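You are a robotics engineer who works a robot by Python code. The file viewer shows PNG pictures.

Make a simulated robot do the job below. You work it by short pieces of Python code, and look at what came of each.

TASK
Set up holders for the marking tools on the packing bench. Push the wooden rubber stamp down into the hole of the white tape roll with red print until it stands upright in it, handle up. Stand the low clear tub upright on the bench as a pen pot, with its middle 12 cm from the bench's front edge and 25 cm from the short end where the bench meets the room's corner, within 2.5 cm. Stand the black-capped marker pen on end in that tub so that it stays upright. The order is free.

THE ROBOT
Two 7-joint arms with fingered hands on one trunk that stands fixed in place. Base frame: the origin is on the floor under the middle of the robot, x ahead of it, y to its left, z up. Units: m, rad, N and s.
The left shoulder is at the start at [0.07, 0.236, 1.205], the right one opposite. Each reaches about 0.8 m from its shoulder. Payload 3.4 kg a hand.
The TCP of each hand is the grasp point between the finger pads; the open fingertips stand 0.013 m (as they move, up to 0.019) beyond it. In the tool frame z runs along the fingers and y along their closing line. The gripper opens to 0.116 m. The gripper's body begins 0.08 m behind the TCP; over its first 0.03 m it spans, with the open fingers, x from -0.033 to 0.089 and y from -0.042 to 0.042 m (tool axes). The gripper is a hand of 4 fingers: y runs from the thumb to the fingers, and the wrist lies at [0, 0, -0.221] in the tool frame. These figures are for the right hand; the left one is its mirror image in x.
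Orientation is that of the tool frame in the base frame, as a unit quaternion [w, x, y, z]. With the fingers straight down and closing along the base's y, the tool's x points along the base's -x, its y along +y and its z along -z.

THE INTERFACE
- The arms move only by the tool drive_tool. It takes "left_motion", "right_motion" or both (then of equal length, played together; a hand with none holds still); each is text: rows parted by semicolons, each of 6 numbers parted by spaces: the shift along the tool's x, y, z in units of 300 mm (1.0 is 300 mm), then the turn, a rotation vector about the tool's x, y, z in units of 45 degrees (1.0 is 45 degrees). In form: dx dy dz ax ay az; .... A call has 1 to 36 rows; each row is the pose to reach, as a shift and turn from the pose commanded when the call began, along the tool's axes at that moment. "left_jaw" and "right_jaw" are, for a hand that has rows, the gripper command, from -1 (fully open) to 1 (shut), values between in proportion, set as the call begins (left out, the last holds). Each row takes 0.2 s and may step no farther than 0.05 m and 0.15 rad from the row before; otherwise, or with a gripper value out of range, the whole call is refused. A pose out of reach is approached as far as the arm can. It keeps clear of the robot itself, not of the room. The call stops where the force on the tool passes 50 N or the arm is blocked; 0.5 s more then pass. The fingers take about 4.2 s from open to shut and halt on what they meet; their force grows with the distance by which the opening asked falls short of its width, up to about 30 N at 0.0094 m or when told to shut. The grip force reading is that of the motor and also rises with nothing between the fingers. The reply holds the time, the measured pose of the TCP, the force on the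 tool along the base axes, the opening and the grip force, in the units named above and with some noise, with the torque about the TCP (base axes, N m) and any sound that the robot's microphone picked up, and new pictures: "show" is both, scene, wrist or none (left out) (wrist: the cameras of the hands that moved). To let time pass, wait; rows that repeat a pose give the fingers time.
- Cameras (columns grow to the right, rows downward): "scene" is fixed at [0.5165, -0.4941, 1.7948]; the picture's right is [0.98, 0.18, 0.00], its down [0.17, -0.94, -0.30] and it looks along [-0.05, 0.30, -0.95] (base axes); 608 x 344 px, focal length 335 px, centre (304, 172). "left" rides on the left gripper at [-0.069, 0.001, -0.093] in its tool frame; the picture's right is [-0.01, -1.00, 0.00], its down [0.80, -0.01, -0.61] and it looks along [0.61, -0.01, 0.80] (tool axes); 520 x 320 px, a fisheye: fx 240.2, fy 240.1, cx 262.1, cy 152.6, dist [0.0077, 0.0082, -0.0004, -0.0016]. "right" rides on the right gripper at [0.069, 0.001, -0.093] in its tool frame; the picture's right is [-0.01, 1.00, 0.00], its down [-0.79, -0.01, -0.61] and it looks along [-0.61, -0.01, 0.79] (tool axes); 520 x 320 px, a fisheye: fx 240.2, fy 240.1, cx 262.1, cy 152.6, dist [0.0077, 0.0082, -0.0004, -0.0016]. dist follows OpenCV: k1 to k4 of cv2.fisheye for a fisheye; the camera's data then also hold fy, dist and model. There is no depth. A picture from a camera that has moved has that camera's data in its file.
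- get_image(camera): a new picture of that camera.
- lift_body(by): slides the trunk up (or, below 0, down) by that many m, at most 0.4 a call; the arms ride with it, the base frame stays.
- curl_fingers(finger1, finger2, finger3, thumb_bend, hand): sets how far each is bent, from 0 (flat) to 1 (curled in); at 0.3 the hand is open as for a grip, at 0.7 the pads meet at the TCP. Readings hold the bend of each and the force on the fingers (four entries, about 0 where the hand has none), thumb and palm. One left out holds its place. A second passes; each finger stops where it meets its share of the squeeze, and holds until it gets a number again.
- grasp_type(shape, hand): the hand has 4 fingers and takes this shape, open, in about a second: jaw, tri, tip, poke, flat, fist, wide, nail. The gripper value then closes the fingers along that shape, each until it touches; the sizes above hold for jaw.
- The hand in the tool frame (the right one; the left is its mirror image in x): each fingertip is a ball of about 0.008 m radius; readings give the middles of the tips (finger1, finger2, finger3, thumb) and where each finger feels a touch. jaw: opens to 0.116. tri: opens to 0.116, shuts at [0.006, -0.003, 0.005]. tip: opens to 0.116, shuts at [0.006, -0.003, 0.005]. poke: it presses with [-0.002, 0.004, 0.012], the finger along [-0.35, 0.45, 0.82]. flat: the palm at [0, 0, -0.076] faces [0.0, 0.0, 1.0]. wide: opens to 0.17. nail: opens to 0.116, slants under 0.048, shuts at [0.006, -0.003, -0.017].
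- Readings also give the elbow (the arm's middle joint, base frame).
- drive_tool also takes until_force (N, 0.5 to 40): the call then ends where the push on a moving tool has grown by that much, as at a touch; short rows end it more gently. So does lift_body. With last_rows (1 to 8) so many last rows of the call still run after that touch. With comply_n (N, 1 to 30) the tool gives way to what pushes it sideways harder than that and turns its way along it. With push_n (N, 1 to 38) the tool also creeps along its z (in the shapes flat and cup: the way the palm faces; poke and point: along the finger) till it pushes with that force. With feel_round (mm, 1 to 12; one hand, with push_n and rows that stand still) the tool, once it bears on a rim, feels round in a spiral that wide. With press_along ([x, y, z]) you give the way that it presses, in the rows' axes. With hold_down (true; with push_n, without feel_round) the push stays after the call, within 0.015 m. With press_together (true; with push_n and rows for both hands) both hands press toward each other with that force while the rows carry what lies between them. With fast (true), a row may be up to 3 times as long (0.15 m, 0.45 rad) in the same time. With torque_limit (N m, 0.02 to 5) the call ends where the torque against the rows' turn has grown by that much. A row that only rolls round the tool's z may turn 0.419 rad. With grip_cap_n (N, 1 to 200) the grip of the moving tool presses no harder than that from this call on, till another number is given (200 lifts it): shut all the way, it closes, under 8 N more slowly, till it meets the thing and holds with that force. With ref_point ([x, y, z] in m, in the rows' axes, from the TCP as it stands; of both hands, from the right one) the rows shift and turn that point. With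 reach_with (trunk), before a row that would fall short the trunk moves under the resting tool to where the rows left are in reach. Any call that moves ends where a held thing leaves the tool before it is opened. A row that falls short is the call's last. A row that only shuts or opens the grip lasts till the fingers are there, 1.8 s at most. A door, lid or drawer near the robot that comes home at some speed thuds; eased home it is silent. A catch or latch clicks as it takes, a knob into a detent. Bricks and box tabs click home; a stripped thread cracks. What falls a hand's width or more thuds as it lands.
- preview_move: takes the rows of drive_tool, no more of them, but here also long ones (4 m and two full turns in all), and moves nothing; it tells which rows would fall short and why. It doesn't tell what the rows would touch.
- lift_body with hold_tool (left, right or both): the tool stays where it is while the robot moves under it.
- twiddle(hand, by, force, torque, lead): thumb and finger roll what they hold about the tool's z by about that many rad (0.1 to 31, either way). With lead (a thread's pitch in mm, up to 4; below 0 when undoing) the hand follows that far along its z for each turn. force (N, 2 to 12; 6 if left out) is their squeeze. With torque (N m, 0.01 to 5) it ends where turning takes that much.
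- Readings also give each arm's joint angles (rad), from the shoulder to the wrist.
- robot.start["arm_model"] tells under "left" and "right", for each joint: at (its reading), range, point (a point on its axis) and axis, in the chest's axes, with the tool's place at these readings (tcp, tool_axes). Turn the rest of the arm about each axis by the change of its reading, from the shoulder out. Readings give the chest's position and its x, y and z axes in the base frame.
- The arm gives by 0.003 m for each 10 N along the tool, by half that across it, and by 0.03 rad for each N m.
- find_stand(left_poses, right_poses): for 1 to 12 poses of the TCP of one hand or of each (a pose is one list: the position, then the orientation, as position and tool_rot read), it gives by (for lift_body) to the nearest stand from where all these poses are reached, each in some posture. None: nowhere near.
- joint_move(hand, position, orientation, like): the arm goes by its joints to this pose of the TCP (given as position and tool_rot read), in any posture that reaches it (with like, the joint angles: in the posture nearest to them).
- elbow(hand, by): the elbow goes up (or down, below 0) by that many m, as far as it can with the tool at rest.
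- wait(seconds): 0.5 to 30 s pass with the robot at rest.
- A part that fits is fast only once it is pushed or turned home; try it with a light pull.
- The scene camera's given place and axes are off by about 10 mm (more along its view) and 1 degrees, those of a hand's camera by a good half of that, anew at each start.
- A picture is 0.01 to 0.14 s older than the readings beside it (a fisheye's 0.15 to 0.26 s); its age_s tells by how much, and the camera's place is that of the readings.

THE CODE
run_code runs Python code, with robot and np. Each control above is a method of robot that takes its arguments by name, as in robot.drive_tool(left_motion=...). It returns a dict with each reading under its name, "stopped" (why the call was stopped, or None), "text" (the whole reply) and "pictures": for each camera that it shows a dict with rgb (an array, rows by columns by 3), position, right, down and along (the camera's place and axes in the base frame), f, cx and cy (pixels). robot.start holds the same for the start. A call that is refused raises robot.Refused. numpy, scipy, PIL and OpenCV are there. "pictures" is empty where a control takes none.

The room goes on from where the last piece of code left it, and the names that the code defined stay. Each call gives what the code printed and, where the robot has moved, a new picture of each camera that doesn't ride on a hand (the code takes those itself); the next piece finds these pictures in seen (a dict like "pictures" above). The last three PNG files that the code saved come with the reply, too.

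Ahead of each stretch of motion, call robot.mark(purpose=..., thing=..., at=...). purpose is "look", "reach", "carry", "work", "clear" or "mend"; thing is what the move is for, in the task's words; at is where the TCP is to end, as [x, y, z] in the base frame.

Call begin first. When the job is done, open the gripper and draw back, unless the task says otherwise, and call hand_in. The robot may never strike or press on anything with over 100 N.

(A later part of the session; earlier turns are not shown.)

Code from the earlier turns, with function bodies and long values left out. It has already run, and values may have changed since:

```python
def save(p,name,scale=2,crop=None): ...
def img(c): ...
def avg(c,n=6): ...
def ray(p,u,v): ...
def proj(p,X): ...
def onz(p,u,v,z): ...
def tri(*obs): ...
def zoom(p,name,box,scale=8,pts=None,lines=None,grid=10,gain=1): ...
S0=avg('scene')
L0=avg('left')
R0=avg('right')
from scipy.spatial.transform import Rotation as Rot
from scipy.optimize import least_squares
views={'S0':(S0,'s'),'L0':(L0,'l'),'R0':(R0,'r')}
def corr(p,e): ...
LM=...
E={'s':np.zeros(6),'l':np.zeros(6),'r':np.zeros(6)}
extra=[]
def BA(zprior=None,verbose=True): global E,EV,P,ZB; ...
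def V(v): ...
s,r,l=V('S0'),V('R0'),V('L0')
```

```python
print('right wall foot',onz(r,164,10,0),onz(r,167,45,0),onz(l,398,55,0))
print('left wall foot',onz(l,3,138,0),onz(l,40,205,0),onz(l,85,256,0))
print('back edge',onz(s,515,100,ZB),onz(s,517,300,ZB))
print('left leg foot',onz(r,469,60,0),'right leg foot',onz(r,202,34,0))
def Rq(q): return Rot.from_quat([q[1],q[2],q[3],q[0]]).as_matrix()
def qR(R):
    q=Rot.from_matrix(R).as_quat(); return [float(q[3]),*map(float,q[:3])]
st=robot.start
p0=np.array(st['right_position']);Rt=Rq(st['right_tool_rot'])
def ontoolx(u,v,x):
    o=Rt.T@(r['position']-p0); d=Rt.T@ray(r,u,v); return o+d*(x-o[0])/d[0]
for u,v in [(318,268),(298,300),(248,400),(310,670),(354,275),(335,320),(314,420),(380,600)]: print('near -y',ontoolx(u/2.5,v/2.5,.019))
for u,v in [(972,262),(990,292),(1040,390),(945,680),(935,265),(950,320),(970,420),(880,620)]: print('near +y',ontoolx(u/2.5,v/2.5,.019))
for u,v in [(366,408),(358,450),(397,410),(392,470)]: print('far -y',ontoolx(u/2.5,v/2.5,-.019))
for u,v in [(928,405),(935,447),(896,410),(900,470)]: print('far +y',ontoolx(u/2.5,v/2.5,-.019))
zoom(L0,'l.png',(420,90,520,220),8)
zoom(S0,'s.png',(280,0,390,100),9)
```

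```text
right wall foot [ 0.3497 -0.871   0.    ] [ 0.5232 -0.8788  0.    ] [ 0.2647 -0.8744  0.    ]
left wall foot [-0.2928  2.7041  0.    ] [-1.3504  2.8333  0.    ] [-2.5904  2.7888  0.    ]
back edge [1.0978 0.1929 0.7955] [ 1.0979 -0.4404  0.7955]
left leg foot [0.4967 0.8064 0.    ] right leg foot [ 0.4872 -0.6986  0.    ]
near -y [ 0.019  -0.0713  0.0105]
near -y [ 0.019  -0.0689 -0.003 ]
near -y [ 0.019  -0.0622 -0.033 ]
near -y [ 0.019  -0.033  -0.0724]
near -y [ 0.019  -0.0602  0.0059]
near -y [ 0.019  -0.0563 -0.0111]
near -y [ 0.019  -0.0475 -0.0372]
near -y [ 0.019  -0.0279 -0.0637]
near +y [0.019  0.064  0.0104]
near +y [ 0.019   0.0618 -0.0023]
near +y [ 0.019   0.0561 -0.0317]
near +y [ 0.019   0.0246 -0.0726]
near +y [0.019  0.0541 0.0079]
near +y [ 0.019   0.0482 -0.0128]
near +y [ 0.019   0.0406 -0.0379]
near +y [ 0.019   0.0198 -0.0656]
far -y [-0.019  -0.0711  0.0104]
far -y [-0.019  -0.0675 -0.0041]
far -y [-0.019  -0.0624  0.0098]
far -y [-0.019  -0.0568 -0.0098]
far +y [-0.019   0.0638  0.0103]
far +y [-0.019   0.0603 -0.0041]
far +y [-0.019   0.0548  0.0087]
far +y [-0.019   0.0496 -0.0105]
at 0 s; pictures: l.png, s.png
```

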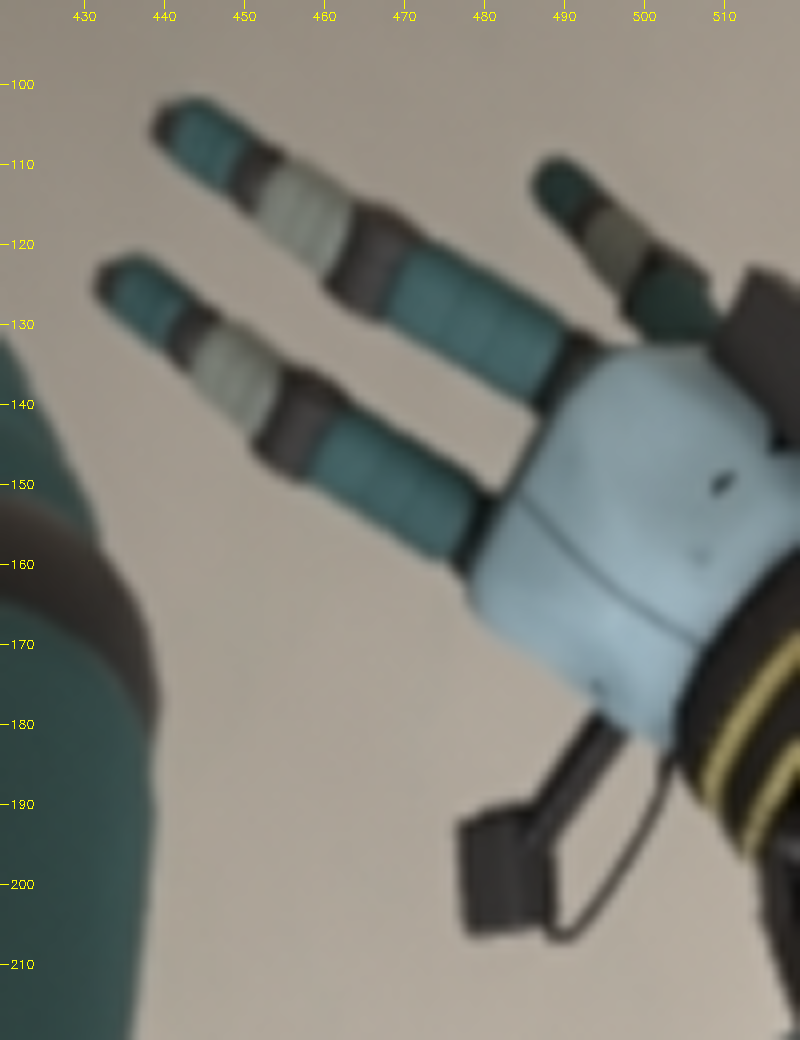

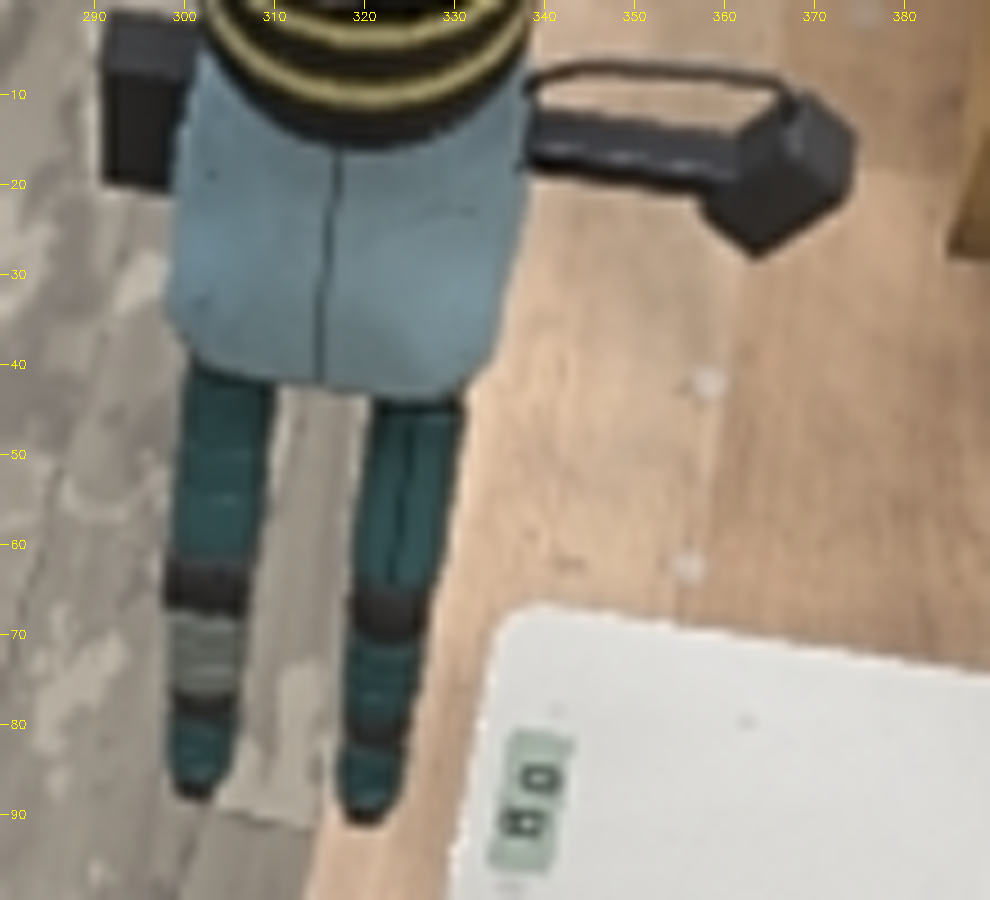

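```python
def tipsW(st,h):
    return np.array(st[h+'_position'])+np.array(st[h+'_fingertips'])@Rq(st[h+'_tool_rot']).T
TL,TR=tipsW(st,'left'),tipsW(st,'right')
zoom(S0,'s.png',(222,198,282,282),12)
print(proj(s,TL),proj(s,TR),proj(l,TR))
D=np.diag([-1.,1,-1])
def ori(yaw=0,tilt=0):  # fingers down, leaned forward by tilt, then yawed
    return Rot.from_euler('z',yaw,degrees=True).as_matrix()@Rot.from_euler('y',-tilt,degrees=True).as_matrix()@D
def horiz(az):
    z=np.array([np.cos(np.radians(az)),np.sin(np.radians(az)),0]);x=np.array([0,0,1.]);return np.c_[x,np.cross(z,x),z]
cmd={h:(np.array(st[h+'_position']),Rq(st[h+'_tool_rot'])) for h in ('left','right')}
def rows(h,poses):
    p0,R0_=cmd[h]
    return '; '.join(' '.join('%.5f'%v for v in np.r_[R0_.T@(np.array(p)-p0)/.3,Rot.from_matrix(R0_.T@R).as_rotvec()/(np.pi/4)]) for p,R in poses)
plan=[([.49,-.467,.91],ori(-15,15)),([.504,-.472,.845],ori(-15,15)),([.557,-.55,.86],ori(-15,15)),([.557,-.55,.845],ori(-15,15)),([.545,-.547,.92],ori(-15,15)),
([.64,-.185,.94],ori(0,20)),([.668,-.185,.86],ori(0,20)),([.66,-.185,.93],ori(0,20)),([.49,-.067,.93],ori(20,20)),([.49,-.067,.86],ori(20,20)),([.48,-.07,.93],ori(20,20)),([.508,-.325,.9],ori(90,0)),([.508,-.325,.811],ori(90,0)),([.508,-.325,.92],ori(90,0)),([.557,-.55,.99],horiz(-45)),([.557,-.55,.9],horiz(-45))]
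print(robot.preview_move(right_motion=rows('right',plan))['text'])
```

```text
[[330.4638  30.1418]
 [312.5856  26.7567]
 [301.2224  81.4386]
 [320.4234  84.319 ]] [[253.5441 206.4437]
 [269.7503 209.2176]
 [256.745  267.2343]
 [239.9337 264.604 ]] [[438.1017 125.7754]
 [445.4672 105.4329]
 [490.4509 112.5381]
 [483.4887 129.5974]]
right hand would fall short: row 15, 16 (row 15: joint 3, 5 at its end (1 is at the shoulder); short by 0.049 m and 0.384 rad; another posture of the arm reaches the last pose; with reach_with the robot looks for a place from which the rows are in reach)
right fingertips at the last pose, as now bent (base frame): [[0.512, -0.599, 0.92], [0.512, -0.599, 0.882], [0.606, -0.506, 0.883], [0.606, -0.506, 0.921]]
at 0 s; pictures: scene, s.png
```

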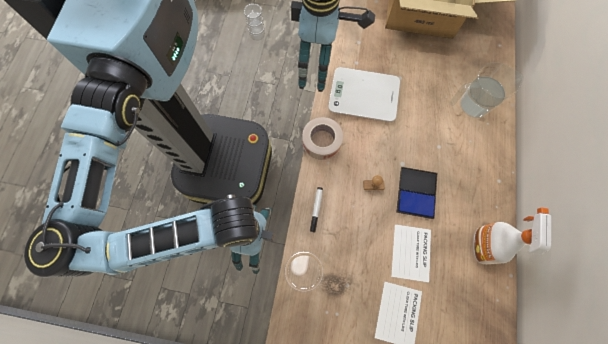

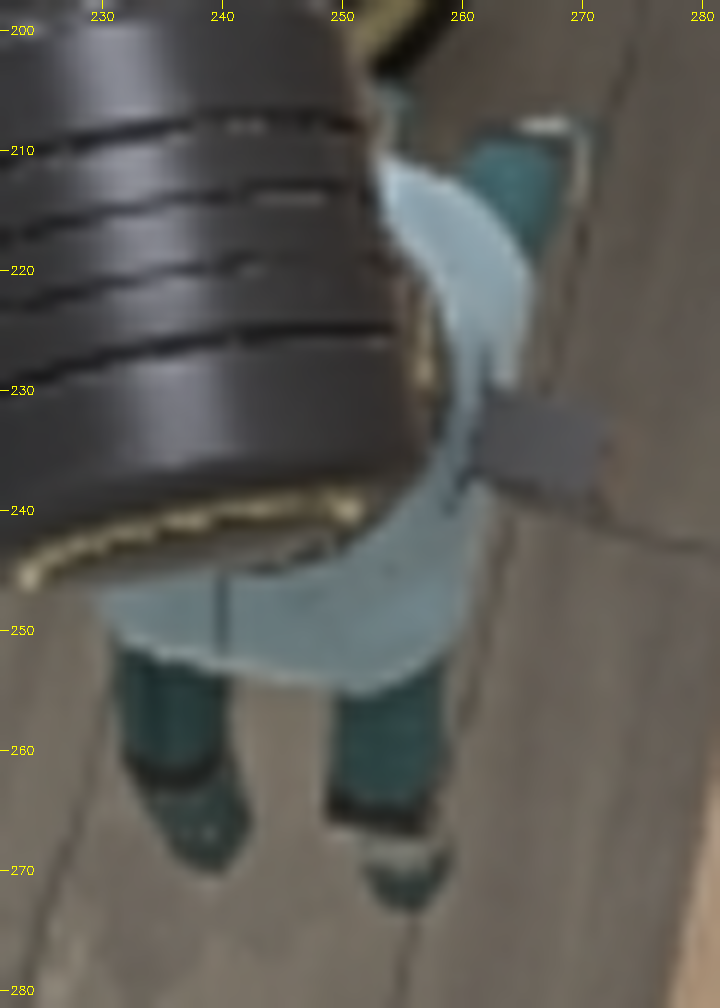

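```python
def fconstr(C,X,zb):
    o=[]
    for v,T,uv in [('S0',TR[2],(255.6,270.3)),('S0',TR[3],(238.8,267.2)),('S0',TR[1],(268.5,211)),('S0',TL[2],(301.5,84.3)),('S0',TL[3],(320.3,87.2)),('L0',TR[0],(435,125.7)),('L0',TR[1],(442.2,105.8))]:
        o+=list((proj(C[v],T)[0]-uv)/1.3)
    for v,h,prs in [('R0','right',[(.019,(141.5,106),(373.5,105)),(-.019,(158.6,164),(358,163))]),('L0','left',[(-.019,(151.2,110),(377,112)),(.019,(166.2,168),(360.7,169))])]:
        pp=np.array(st[h+'_position']);RR=Rq(st[h+'_tool_rot']);c=C[v]
        for x,a,b in prs:
            ys=[]
            for uv in (a,b):
                oo=RR.T@(c['position']-pp); d=RR.T@ray(c,*uv); ys.append((oo+d*(x-oo[0])/d[0])[1])
            o.append(np.mean(ys)/.0006)
    return np.array(o)
extra=[fconstr]
BA()
base=plan[:14]
for az in (-90,-75,-60,-45,-30,-15,0):
  for mid in (0,1,2):
    m=[] if mid==0 else [([.52,-.45,.99],horiz(-90))] if mid==1 else [([.52,-.40,.97],ori(130,0))]
    t=robot.preview_move(right_motion=rows('right',[base[0]]+base[11:]+m+[([.557,-.55,.99],horiz(az)),([.557,-.55,.9],horiz(az))]))['text']
    print(az,mid,t.split('\n')[0][:170])
```

```text
big mk_mid L0 [-1.1568 -0.1246]
cost 11.851791108996345 zb 0.8049315815549863 0.0034153637248477095
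{'s': array([-0.0027, -0.0083,  0.0076, -0.0003, -0.002 , -0.0021]), 'l': array([-0.001 ,  0.0013, -0.0074, -0.0005, -0.0023,  0.0013]), 'r': array([ 0.002 ,  0.0063, -0.0007, -0.0071,  0.0047, -0.0029])}
tubrim [ 0.5067 -0.4674  0.8639] [0.0018 0.0018 0.0035]
mk_mid [ 0.51   -0.3087  0.8145] [0.0018 0.0013 0.0034]
mk_cap [ 0.5112 -0.3539  0.8138] [0.0018 0.0011 0.0034]
mk_tail [ 0.5099 -0.2182  0.8139] [0.002  0.0015 0.0034]
button [0.5144 0.0655 0.8238] [0.0026 0.0031 0.0041]
hole [ 0.4913 -0.0657  0.8511] [0.0022 0.0019 0.0034]
corner [ 0.4412 -0.7914  0.805 ] [0.0025 0.0039 0.0035]
sp0 [0.4425 0.1323 0.8049] [0.0029 0.0038 0.0035]
sp1 [ 0.5871 -0.5594  0.8047] [0.0021 0.0019 0.0035]
sp2 [ 0.6144 -0.5591  0.805 ] [0.0023 0.0019 0.0035]
sp3 [ 0.6311 -0.4812  0.8049] [0.0022 0.0016 0.0035]
a1 [ 0.7445 -0.287   0.8048] [0.0027 0.002  0.0035]
a2 [ 0.8502 -0.2832  0.8049] [0.0032 0.0023 0.0035]
a3 [ 0.8549 -0.4316  0.805 ] [0.0032 0.0023 0.0035]
a4 [ 0.7498 -0.435   0.8049] [0.0027 0.0019 0.0035]
b1 [ 0.7326 -0.4518  0.805 ] [0.0026 0.0019 0.0035]
b2 [ 0.8372 -0.458   0.8049] [0.0031 0.0022 0.0035]
b4 [ 0.7214 -0.5991  0.8049] [0.0027 0.0023 0.0035]
-90 0 every row is in reach
-90 1 every row is in reach
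-90 2 every row is in reach
-75 0 every row is in reach
-75 1 every row is in reach
-75 2 every row is in reach
-60 0 right hand would fall short: row 5, 6 (row 5: joint 3, 5 at its end (1 is at the shoulder); short by 0.011 m and 0.07 rad; another posture of the arm reaches the last pos
-60 1 right hand would fall short: row 6, 7 (row 6: joint 3, 5 at its end (1 is at the shoulder); short by 0.011 m and 0.07 rad; another posture of the arm reaches the last pos
-60 2 right hand would fall short: row 6, 7 (row 6: joint 3, 5 at its end (1 is at the shoulder); short by 0.01 m and 0.105 rad; another posture of the arm reaches the last pos
-45 0 right hand would fall short: row 5, 6 (row 5: joint 3, 5 at its end (1 is at the shoulder); short by 0.049 m and 0.384 rad; another posture of the arm reaches the last po
-45 1 right hand would fall short: row 6, 7 (row 6: joint 3, 5 at its end (1 is at the shoulder); short by 0.041 m and 0.332 rad; another posture of the arm reaches the last po
-45 2 right hand would fall short: row 6, 7 (row 6: joint 3, 5 at its end (1 is at the shoulder); short by 0.038 m and 0.471 rad; another posture of the arm reaches the last po
-30 0 right hand would fall short: row 5, 6 (row 5: joint 3, 5 at its end (1 is at the shoulder); short by 0.077 m and 0.646 rad; another posture of the arm reaches the last po
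-30 1 right hand would fall short: row 6, 7 (row 6: joint 3, 5 at its end (1 is at the shoulder); short by 0.055 m and 0.611 rad; another posture of the arm reaches the last po
-30 2 right hand would fall short: row 6, 7 (row 6: joint 5 at its end (1 is at the shoulder); short by 0.055 m and 0.681 rad; another posture of the arm reaches the last pose;
-15 0 right hand would fall short: row 5, 6 (row 5: joint 5 at its end (1 is at the shoulder); short by 0.108 m and 0.977 rad; another posture of the arm reaches the last pose;
-15 1 right hand would fall short: row 6, 7 (row 6: joint 3, 5 at its end (1 is at the shoulder); short by 0.064 m and 0.908 rad; another posture of the arm reaches the last po
-15 2 right hand would fall short: row 6, 7 (row 6: joint 5 at its end (1 is at the shoulder); short by 0.056 m and 0.768 rad; another posture of the arm reaches the last pose;
0 0 right hand would fall short: row 5, 6 (row 5: joint 5 at its end (1 is at the shoulder); short by 0.116 m and 1.1 rad; another posture of the arm reaches the last pose; w
0 1 right hand would fall short: row 6, 7 (row 6: joint 3, 5 at its end (1 is at the shoulder); short by 0.07 m and 1.222 rad; another posture of the arm reaches the last pos
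0 2 right hand would fall short: row 6, 7 (row 6: joint 5 at its end (1 is at the shoulder); short by 0.061 m and 0.838 rad; another posture of the arm reaches the last pose;
at 0 s; pictures: scene
```

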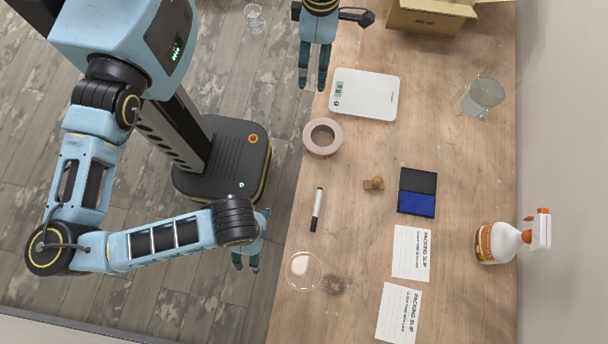

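```python
from scipy.interpolate import PchipInterpolator
def path(h,wps,step=.035,astep=.12,n=None,ease=True):
    p0,R0_=cmd[h]
    Ps=np.array([p0]+[np.array(w[0],float) for w in wps]); Vs=np.array([np.zeros(3)]+[Rot.from_matrix(R0_.T@w[1]).as_rotvec() for w in wps])
    seg=np.maximum(np.linalg.norm(np.diff(Ps,axis=0),axis=1)/step,np.linalg.norm(np.diff(Vs,axis=0),axis=1)/astep)+1e-6
    t=np.r_[0,np.cumsum(seg)]; f=PchipInterpolator(t/t[-1],np.c_[Ps,Vs])
    N=n or max(2,int(np.ceil(t[-1])))
    while True:
        u=np.arange(N+1)/N
        if ease: u=.35*u+.65*(.5-.5*np.cos(np.pi*u))
        Y=f(u); Rs=[R0_@Rot.from_rotvec(y[3:]).as_matrix() for y in Y]
        ds=np.linalg.norm(np.diff(Y[:,:3],axis=0),axis=1).max(); da=max(Rot.from_matrix(a.T@b).magnitude() for a,b in zip(Rs,Rs[1:]))
        if n or (ds<=min(step*1.15,.049) and da<=min(astep*1.15,.148)): break
        N+=1
    return [(y[:3],R) for y,R in zip(Y[1:],Rs[1:])]
last=st
def rep(o,h='right'):
    print('t',o.get('time_s'),'stopped',o['stopped'],'| pos',o[h+'_position'],'rot',o[h+'_tool_rot'],'F',o[h+'_force'],'T',o[h+'_ft_torque'],'open',o[h+'_opening'],'grip',o[h+'_grasp_force'],'ff',o[h+'_finger forces'])
    for k in o:
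        if 'sound' in k or 'touch' in k: print('  ',k,o[k])
def drive(right=None,left=None,**kw):
    global last
    a={}
    if right: a['right_motion']=rows('right',right)
    if left: a['left_motion']=rows('left',left)
    o=robot.drive_tool(**a,**kw); last=o
    for h,ps in (('right',right),('left',left)):
        if ps:
            cmd[h]=(np.array(ps[-1][0],float),ps[-1][1]) if not(o['stopped'] or 'push_n' in kw) else (np.array(o[h+'_position']),Rq(o[h+'_tool_rot']))
            rep(o,h)
    return o
def jaw(w): return float(np.clip(1-2*w/.116,-1,1))
Rtub=ori(-15,10)
pre=np.array([.503,-.4665,.905])
robot.mark(purpose='reach',thing='low clear tub',at=[.508,-.468,.858])
o=drive(path('right',[([.47,-.455,.965],ori(-11,7)),(pre,Rtub)]))
print(o['text'])
R1=avg('right');views['R1']=(R1,'r')
def circ(c,rad,n=60): 
    a=np.linspace(0,2*np.pi,n); return np.c_[c[0]+rad*np.cos(a),c[1]+rad*np.sin(a),np.full(n,c[2])]
zoom(V('R1'),'r.png',(0,0,520,320),3,pts=circ(P['tubrim'],.05,24),grid=20)
```

```text
t 2.5 stopped None | pos [0.5024, -0.4661, 0.9066] rot [0.086, 0.129, 0.988, -0.01] F [0.0, -0.5, 0.4] T [0.03, 0.04, 0.0] open 0.116 grip 0.0 ff [0.1, 0.1, 0.0, 0.1, 0.1, 0.0]
time_s: 2.5
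left_position: [0.458, -0.063, 1.2211]
left_tool_rot: [-0.001, -0.001, 1.0, 0.001]
left_force: [1.2, -0.4, 0.9]
left_ft_torque: [0.02, -0.02, 0.0]
left_opening: 0.1158
left_grasp_force: 0.1
left_shape: jaw
left_bend: [0.3, 0.3, 0.3, 0.3]
left_finger forces: [0.0, 0.0, 0.0, 0.1, 0.0, 0.0]
left_fingertips: [[-0.0187, 0.0655, 0.005], [0.0192, 0.0668, 0.0042], [0.0191, -0.0653, 0.005], [-0.0192, -0.0658, 0.0039]]
left_joint angles: [2.058, -0.099, -1.447, 0.92, -1.211, 1.909, -0.457]
left_elbow: [0.3083, 0.178, 1.3321]
right_position: [0.5024, -0.4661, 0.9066]
right_tool_rot: [0.086, 0.129, 0.988, -0.01]
right_force: [0.0, -0.5, 0.4]
right_ft_torque: [0.03, 0.04, 0.0]
right_opening: 0.116
right_grasp_force: 0.0
right_shape: jaw
right_bend: [0.3, 0.3, 0.3, 0.3]
right_finger forces: [0.1, 0.1, 0.0, 0.1, 0.1, 0.0]
right_fingertips: [[0.0186, 0.0659, 0.0043], [-0.0196, 0.0663, 0.0046], [-0.0185, -0.0648, 0.0054], [0.019, -0.066, 0.0049]]
right_joint angles: [-0.883, 2.065, 0.365, 1.538, -1.285, 0.873, 2.047]
right_elbow: [0.1893, -0.4725, 1.2722]
right joints allow a turn about the tool's z of: [1.396, -5.061]
trunk travel left (down, up): [-0.711, 0.229]
chest position: [0.0022, -0.003, 1.204]
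chest axes: [[1.0, 0.0, -0.0028], [0.0, 1.0, 0.0018], [0.0028, -0.0018, 1.0]]
at 3 s; pictures: scene, r.png
```

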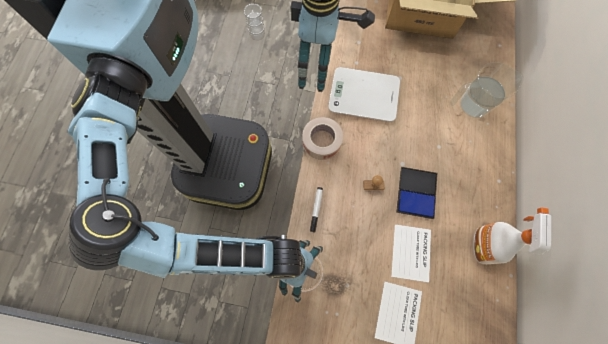

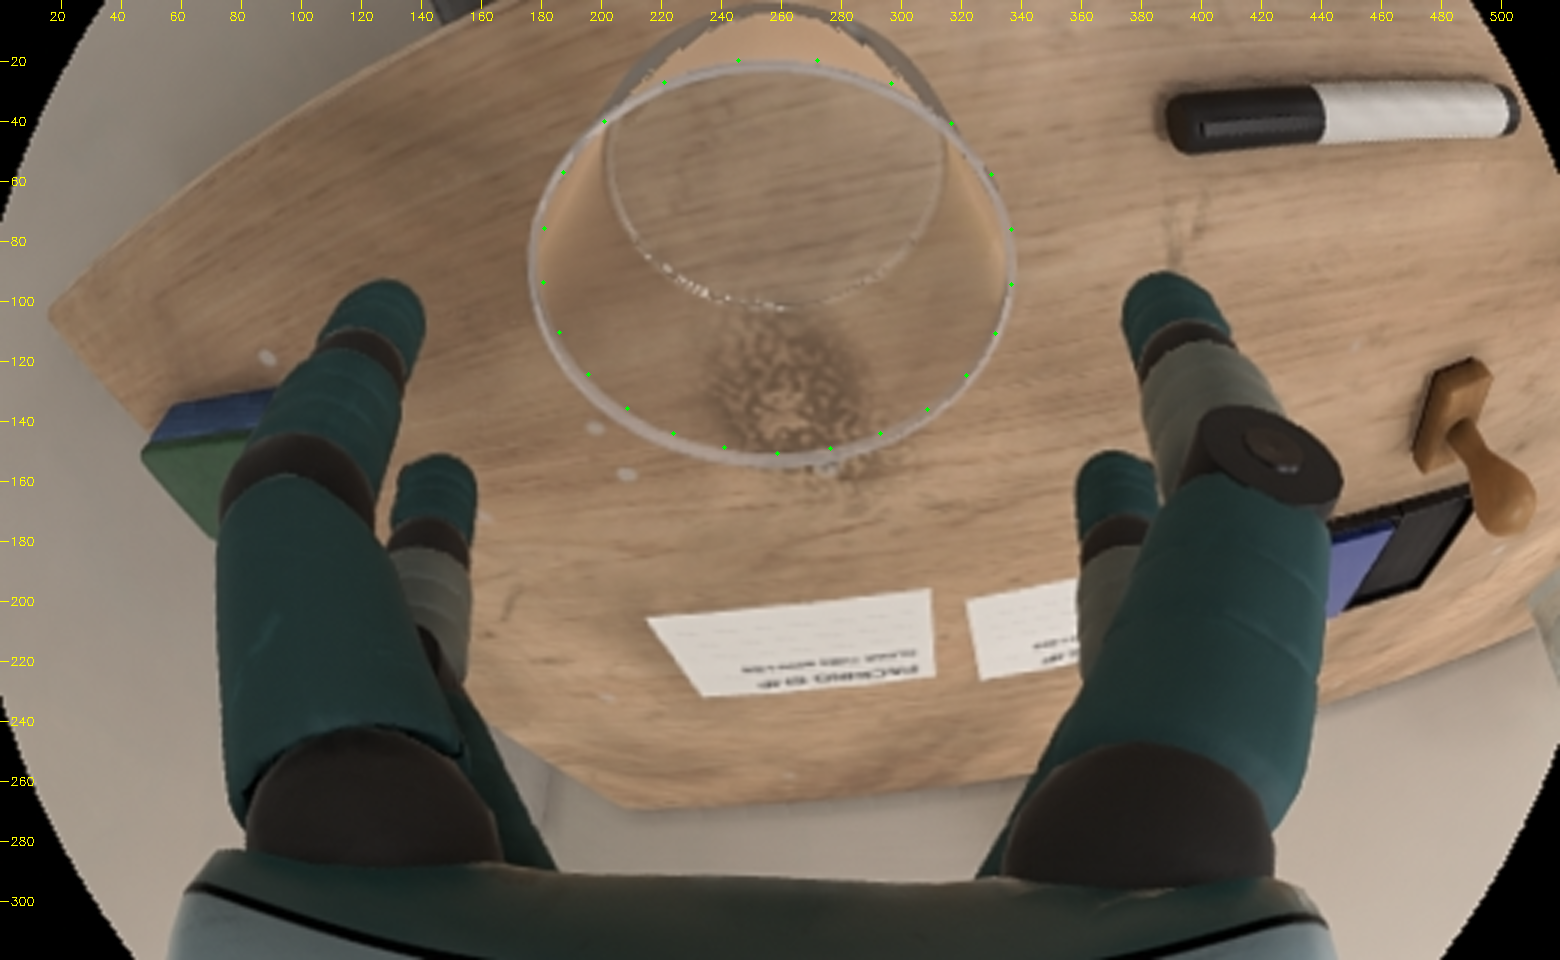

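```python
def px(X,Y,sc=3,o=(0,0)): return ((X+.5)/sc-.5+o[0],(Y+.5)/sc-.5+o[1])
for n,XY in {'corner':(47,315),'sp1':(595,428),'sp2':(627,474),'sp3':(826,469),'b4':(645,618),'b1':(931,588),'b2':(936,677),'a4':(965,600),'a3':(980,681)}.items(): LM[n][1]['R1']=px(*XY)
LM['b3']=(0,{'R0':(188.2,232.6),'R1':px(701,698)})
LM['sp4']=(0,{'L0':(485.3,45.3),'R1':px(267,357)})
LM['knob']=(None,{'S0':(377.1,180),'R1':px(1504,501)})
BA()
def fitcirc(obs,x0):
    def res(x):
        o=[]
        for v,uvs in obs.items():
            c=proj(V(v),circ(x[:3],x[3],1500))
            for uv in uvs:
                i=np.argmin(np.linalg.norm(c[:-1]-uv,axis=1)); t=c[i+1]-c[i]; t/=np.linalg.norm(t); d=np.array(uv)-c[i]; o.append(t[0]*d[1]-t[1]*d[0])
        return o
    q=least_squares(res,x0,x_scale=.01,diff_step=1e-4); return q.x,np.round(q.fun,1)
print(fitcirc({'R1':[px(770,66),px(532,265),px(1012,265),px(775,460),px(606,120),px(945,122),px(600,388),px(940,402)],'R0':[(223,111.7),(189.3,140),(262,143),(229,171.2)],'L0':[(449,14),(432,36),(464.2,34),(448,57.3)],'S0':[(285,271.2),(322.6,271.2),(303.5,251.8),(303.5,290.6)]},[*P['tubrim'],.05]))
print('floor',fitcirc({'R1':[px(607,160),px(946,155),px(770,307),px(650,260),px(912,243)],'R0':[(206,130),(218,141.2),(235,145),(250,139.5),(202,120)]},[.507,-.467,.806,.042]))
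print('back corner',onz(V('R1'),*px(628,809),ZB),[onz(V('R1'),*px(*q),ZB) for q in [(200,155),(440,22)]])
zoom(R1,'r.png',(375,10,520,70),10)
zoom(R1,'r2.png',(450,105,520,190),12)
```

```text
big mk_mid L0 [-1.3288 -0.1794]
cost 14.596020017459844 zb 0.8034187214707155 0.0031600674065114464
{'s': array([-0.002 , -0.0094,  0.0077, -0.0021, -0.0031, -0.0013]), 'l': array([-0.001 ,  0.0009, -0.007 , -0.0007, -0.0021,  0.0021]), 'r': array([ 0.0025,  0.0066, -0.0007, -0.0046,  0.0027, -0.0037])}
tubrim [ 0.5064 -0.468   0.8632] [0.0016 0.0016 0.0034]
mk_mid [ 0.5097 -0.3091  0.8131] [0.0018 0.0012 0.0032]
mk_cap [ 0.5109 -0.3544  0.8124] [0.0017 0.001  0.0032]
mk_tail [ 0.5096 -0.2188  0.8124] [0.002  0.0014 0.0032]
button [0.5143 0.0654 0.8221] [0.0026 0.0029 0.0039]
hole [ 0.4912 -0.066   0.8499] [0.0021 0.0017 0.0033]
corner [ 0.4409 -0.7936  0.8034] [0.0021 0.003  0.0032]
sp0 [0.4424 0.1323 0.8033] [0.0028 0.0035 0.0033]
sp1 [ 0.5867 -0.5607  0.8033] [0.0018 0.0013 0.0032]
sp2 [ 0.6141 -0.5599  0.8034] [0.0019 0.0013 0.0032]
sp3 [ 0.6312 -0.4824  0.8035] [0.0019 0.0011 0.0032]
a1 [ 0.7443 -0.2876  0.8033] [0.0025 0.0017 0.0032]
a2 [ 0.8501 -0.2839  0.8033] [0.003  0.002  0.0032]
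a3 [ 0.8549 -0.4324  0.8034] [0.0029 0.0018 0.0032]
a4 [ 0.7496 -0.4359  0.8033] [0.0024 0.0014 0.0032]
b1 [ 0.7323 -0.4523  0.8033] [0.0023 0.0014 0.0032]
b2 [ 0.8373 -0.459   0.8035] [0.0028 0.0017 0.0032]
b4 [ 0.7215 -0.6     0.8035] [0.0023 0.0017 0.0032]
b3 [ 0.8263 -0.608   0.8035] [0.0035 0.0023 0.0032]
sp4 [ 0.5112 -0.6769  0.8033] [0.0019 0.0023 0.0032]
knob [ 0.669  -0.1819  0.8625] [0.0023 0.0021 0.0032]
(array([ 0.5063, -0.4678,  0.8669,  0.0495]), array([-1.1,  1.4,  0.3,  0.3,  0.2,  0.9, -2.1, -0.6, -1.4,  1. , -0.6,
        0.8,  0.3,  0.1, -0.1,  0.3, -0.1,  0.2,  0.1, -0.3]))
floor (array([ 0.5007, -0.4663,  0.8174,  0.0438]), array([-0.3,  0.4, -0. ,  0.5, -0.8, -0.5, -0.1,  0.5,  0.2,  0.2]))
back corner [ 1.0924 -0.7912  0.8034] [array([ 0.4306, -0.6414,  0.8034]), array([ 0.4344, -0.5392,  0.8034])]
at 3 s; pictures: r.png, r2.png
```

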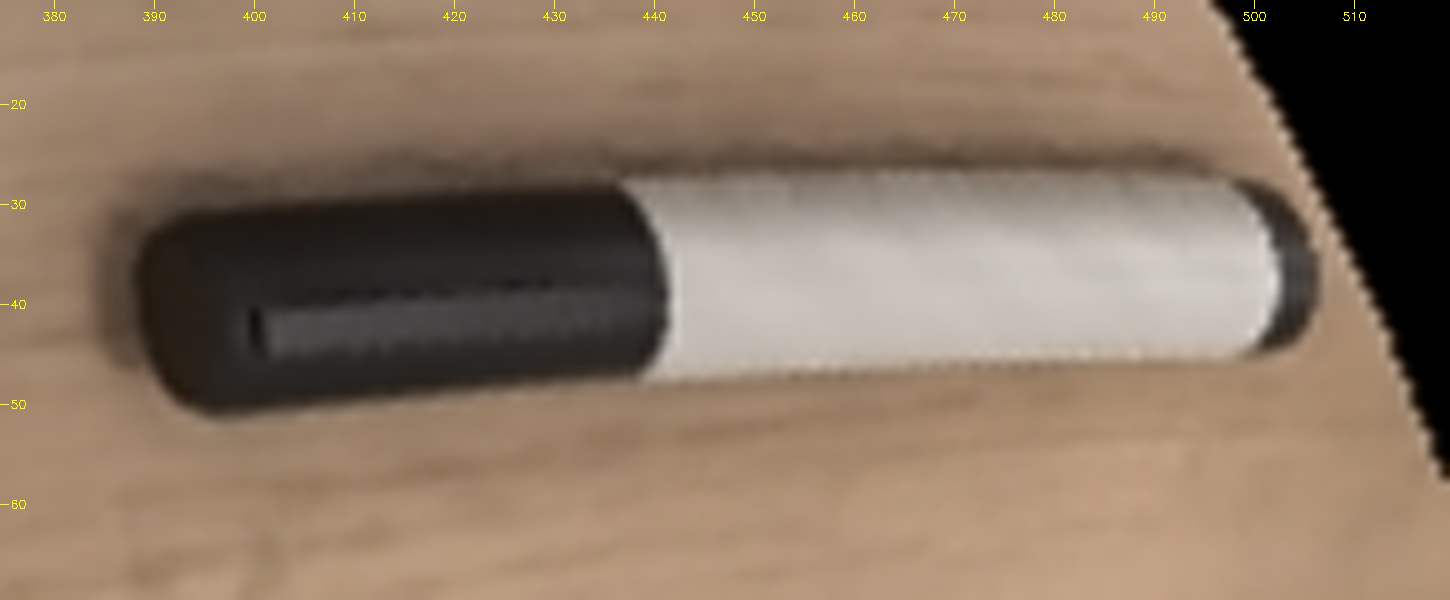

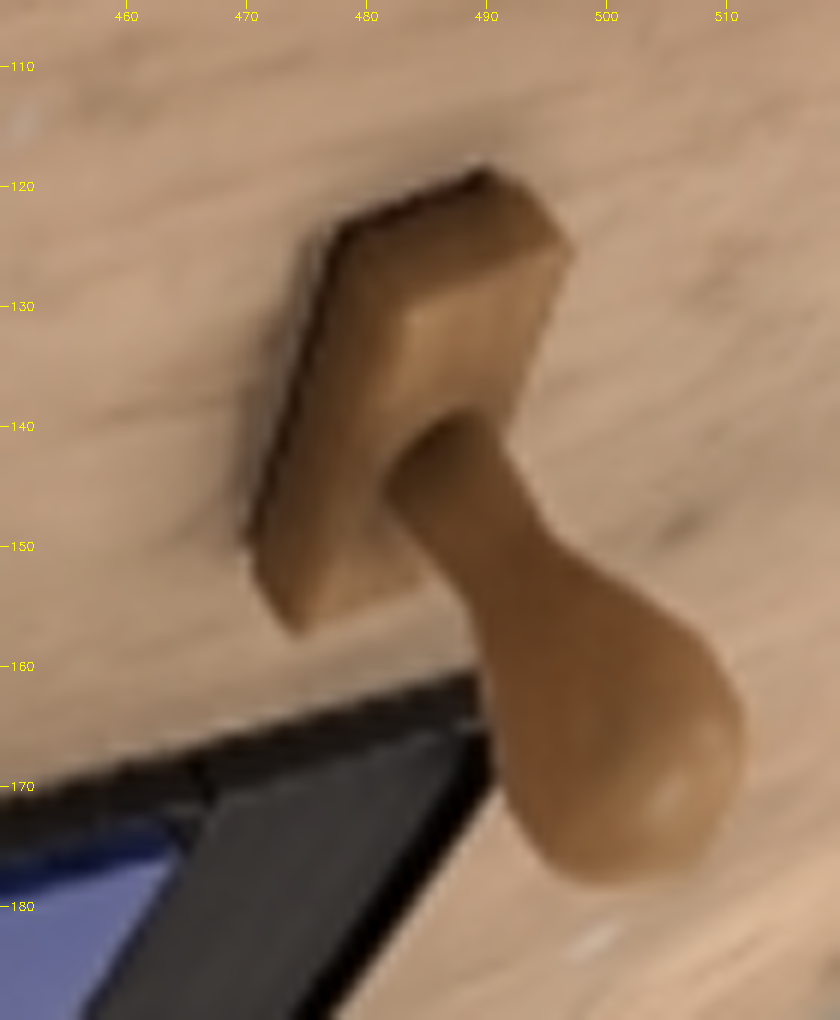

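```python
g=np.array([.508,-.4686,.857])
robot.mark(purpose='reach',thing='low clear tub',at=g.tolist())
o=drive(path('right',[(g,Rtub)],step=.015))
o=drive([(g,Rtub)],right_jaw=jaw(.07),grip_cap_n=6)
print(o['right_fingertips'],o['right_bend'])
R2=avg('right',3)
zoom(corr(R2,E['r']),'r.png',(0,0,520,320),3,pts=circ([.5063,-.4678,.8669],.0495,24),grid=20)
```

```text
t 3.8 stopped None | pos [0.5071, -0.4679, 0.8583] rot [0.086, 0.13, 0.988, -0.01] F [0.2, 0.3, -0.3] T [0.01, 0.02, -0.01] open 0.116 grip 0.1 ff [0.1, 0.1, 0.0, 0.0, 0.0, 0.0]
t 5.3 stopped None | pos [0.507, -0.468, 0.8583] rot [0.086, 0.129, 0.988, -0.01] F [-0.4, -1.0, -1.0] T [0.02, 0.01, 0.01] open 0.0904 grip 6.5 ff [4.9, 4.4, 4.9, 0.1, 4.6, 0.1]
   right_touch [[0.0175, 0.0467, 0.0047], [-0.0173, 0.0454, -0.0005], [-0.0164, -0.0461, 0.0001], [0.0167, -0.0465, 0.005]]
[[0.0193, 0.052, 0.005], [-0.0187, 0.0525, 0.0048], [-0.0197, -0.0519, 0.0041], [0.0187, -0.0525, 0.0058]] [0.4, 0.4, 0.4, 0.39]
at 5 s; pictures: scene, r.png
```

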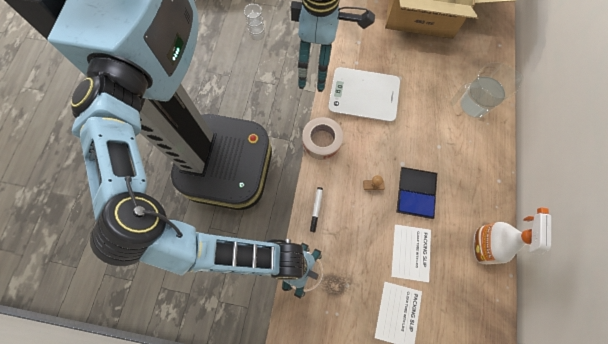

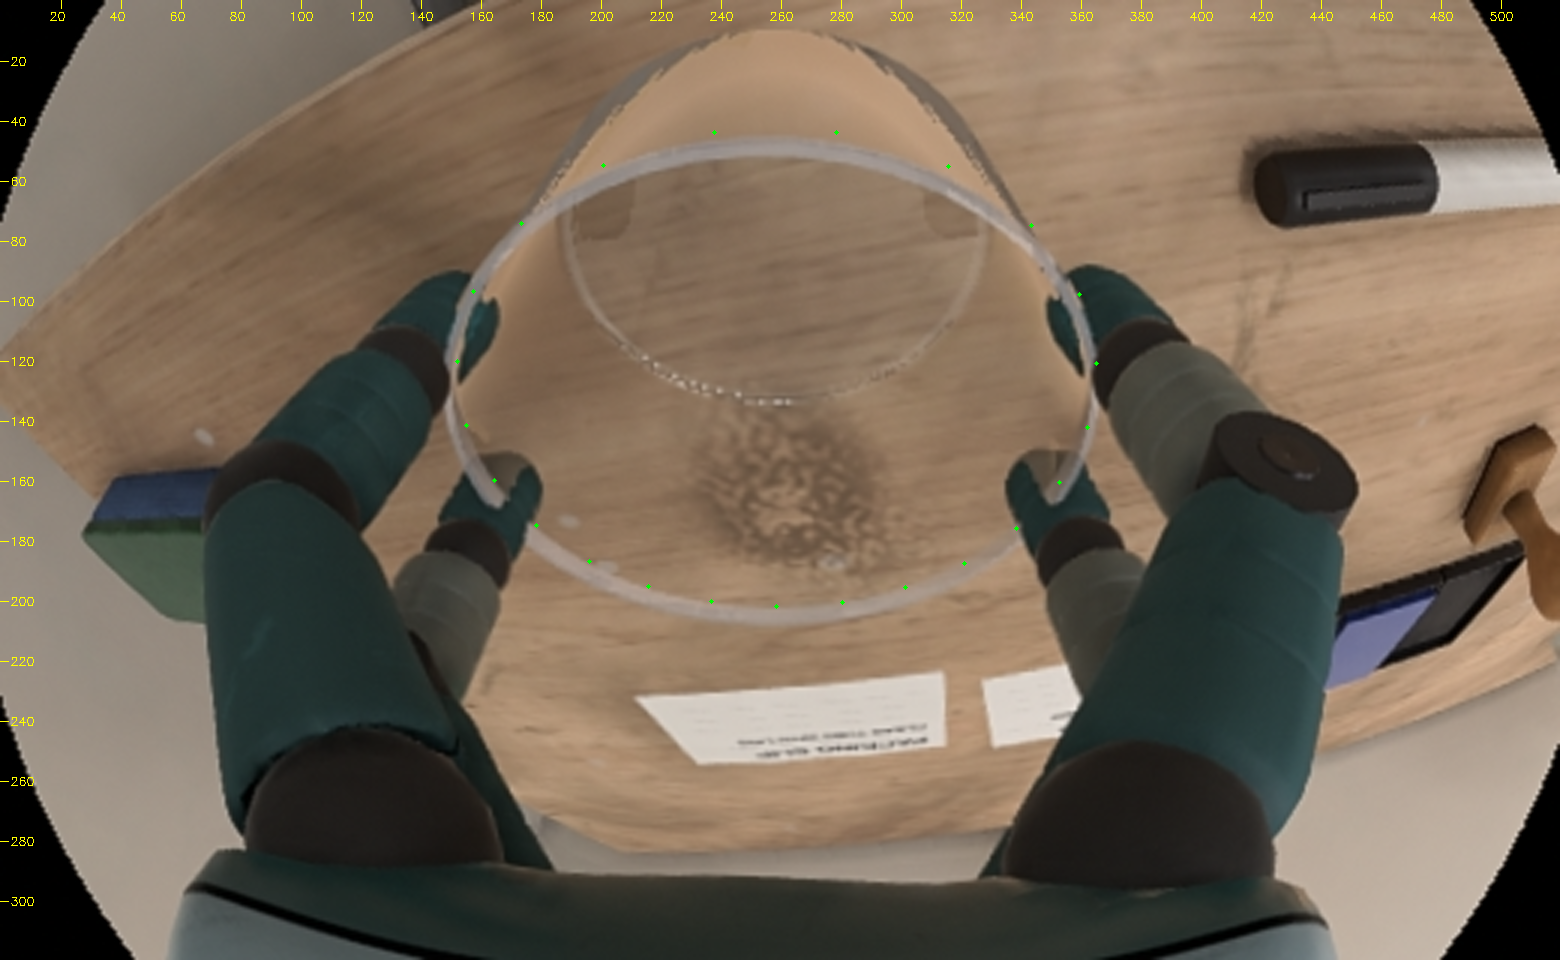

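```python
t=g+np.array([.053,-.075,0])
robot.mark(purpose='carry',thing='low clear tub',at=t.tolist())
up=np.array([0,0,1.])
o=drive(path('right',[(g+.1*(t-g)+.018*up,Rtub),(g+.9*(t-g)+.018*up,Rtub),(t-.0003*up,Rtub)],step=.02))
print(o['right_fingertips'])
R3=avg('right',4);views['R3']=(R3,'r')
zoom(corr(R3,E['r']),'r.png',(0,0,520,320),3,pts=circ([.5063+.053,-.4678-.075,.8669],.0495,24),grid=20)
```

```text
t 7.3 stopped None | pos [0.5469, -0.5257, 0.8768] rot [0.09, 0.13, 0.987, -0.012] F [-0.9, -0.3, -0.4] T [0.0, 0.0, -0.01] open 0.0909 grip 5.4 ff [5.1, 4.5, 4.7, 0.0, 4.7, 0.0]
   right_touch [[0.0167, 0.0464, 0.0039], [-0.0174, 0.0454, -0.0009], [-0.0175, -0.0459, 0.0], [0.0171, -0.0467, 0.0053]]
[[0.0193, 0.052, 0.005], [-0.0187, 0.0525, 0.0048], [-0.0197, -0.0519, 0.0041], [0.0187, -0.0525, 0.0058]]
at 7 s; pictures: scene, r.png
```

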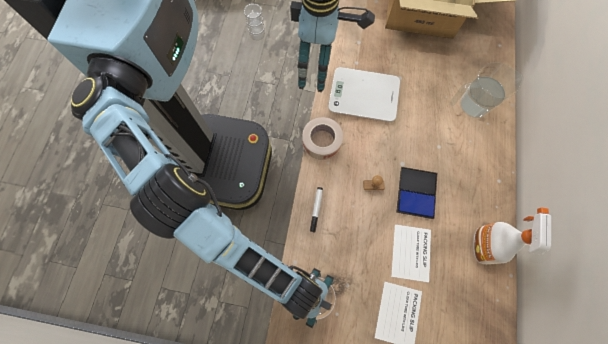

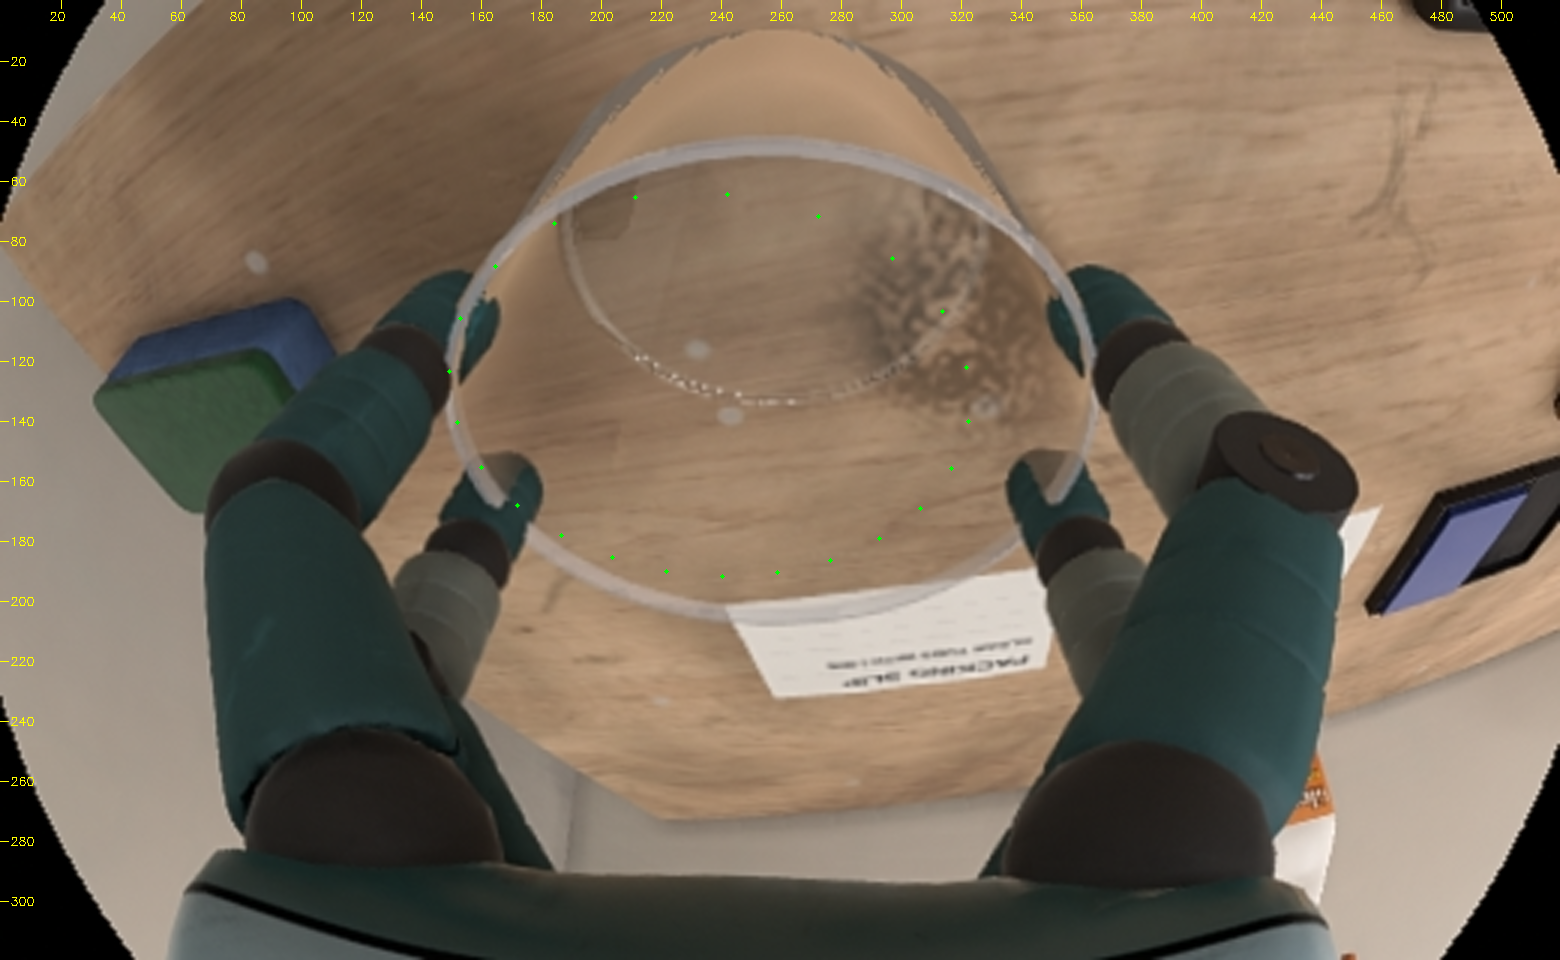

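```python
print(o['text'])
print(robot.preview_move(right_motion='0 0 0 0 0 0')['text'])
print(tipsW(o,'right'))
```

```text
time_s: 7.3
left_position: [0.4585, -0.0639, 1.2212]
left_tool_rot: [-0.001, -0.001, 1.0, 0.001]
left_force: [0.4, 0.4, -0.3]
left_ft_torque: [0.03, 0.0, 0.0]
left_opening: 0.1158
left_grasp_force: 0.0
left_shape: jaw
left_bend: [0.3, 0.3, 0.3, 0.3]
left_finger forces: [0.0, 0.0, 0.0, 0.0, 0.0, 0.0]
left_fingertips: [[-0.0187, 0.0655, 0.005], [0.0192, 0.0668, 0.0042], [0.0191, -0.0653, 0.005], [-0.0192, -0.0658, 0.0039]]
left_joint angles: [2.058, -0.099, -1.447, 0.922, -1.211, 1.909, -0.456]
left_elbow: [0.3083, 0.178, 1.3321]
right_position: [0.5469, -0.5257, 0.8768]
right_tool_rot: [0.09, 0.13, 0.987, -0.012]
right_force: [-0.9, -0.3, -0.4]
right_ft_torque: [0.0, 0.0, -0.01]
right_opening: 0.0909
right_grasp_force: 5.4
right_shape: jaw
right_bend: [0.4, 0.4, 0.4, 0.39]
right_finger forces: [5.1, 4.5, 4.7, 0.0, 4.7, 0.0]
right_fingertips: [[0.0193, 0.052, 0.005], [-0.0187, 0.0525, 0.0048], [-0.0197, -0.0519, 0.0041], [0.0187, -0.0525, 0.0058]]
right_touch: [[0.0167, 0.0464, 0.0039], [-0.0174, 0.0454, -0.0009], [-0.0175, -0.0459, 0.0], [0.0171, -0.0467, 0.0053]]
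right_joint angles: [-1.141, 2.478, -0.009, 1.058, -0.286, 0.702, 1.396]
right_elbow: [0.276, -0.4044, 1.2663]
right hand out of reach, approached as far as the arm can: row 6 (row 6: joint 1 at its end (1 is at the shoulder); short by 0.012 m and 0.0 rad)
right joints allow a turn about the tool's z of: [1.745, -4.363]
trunk travel left (down, up): [-0.711, 0.229]
chest position: [0.0044, -0.0009, 1.2046]
chest axes: [[1.0, 0.0, -0.0031], [0.0, 1.0, 0.0021], [0.0031, -0.0021, 1.0]]
every row is in reach
right fingertips at the last pose, as now bent (base frame): [[0.543, -0.471, 0.869], [0.58, -0.481, 0.876], [0.553, -0.581, 0.875], [0.516, -0.571, 0.869]]
[[ 0.5429 -0.4708  0.8684]
 [ 0.5791 -0.48    0.8754]
 [ 0.5529 -0.581   0.8763]
 [ 0.5166 -0.5719  0.8677]]
at 7 s; pictures: scene
```

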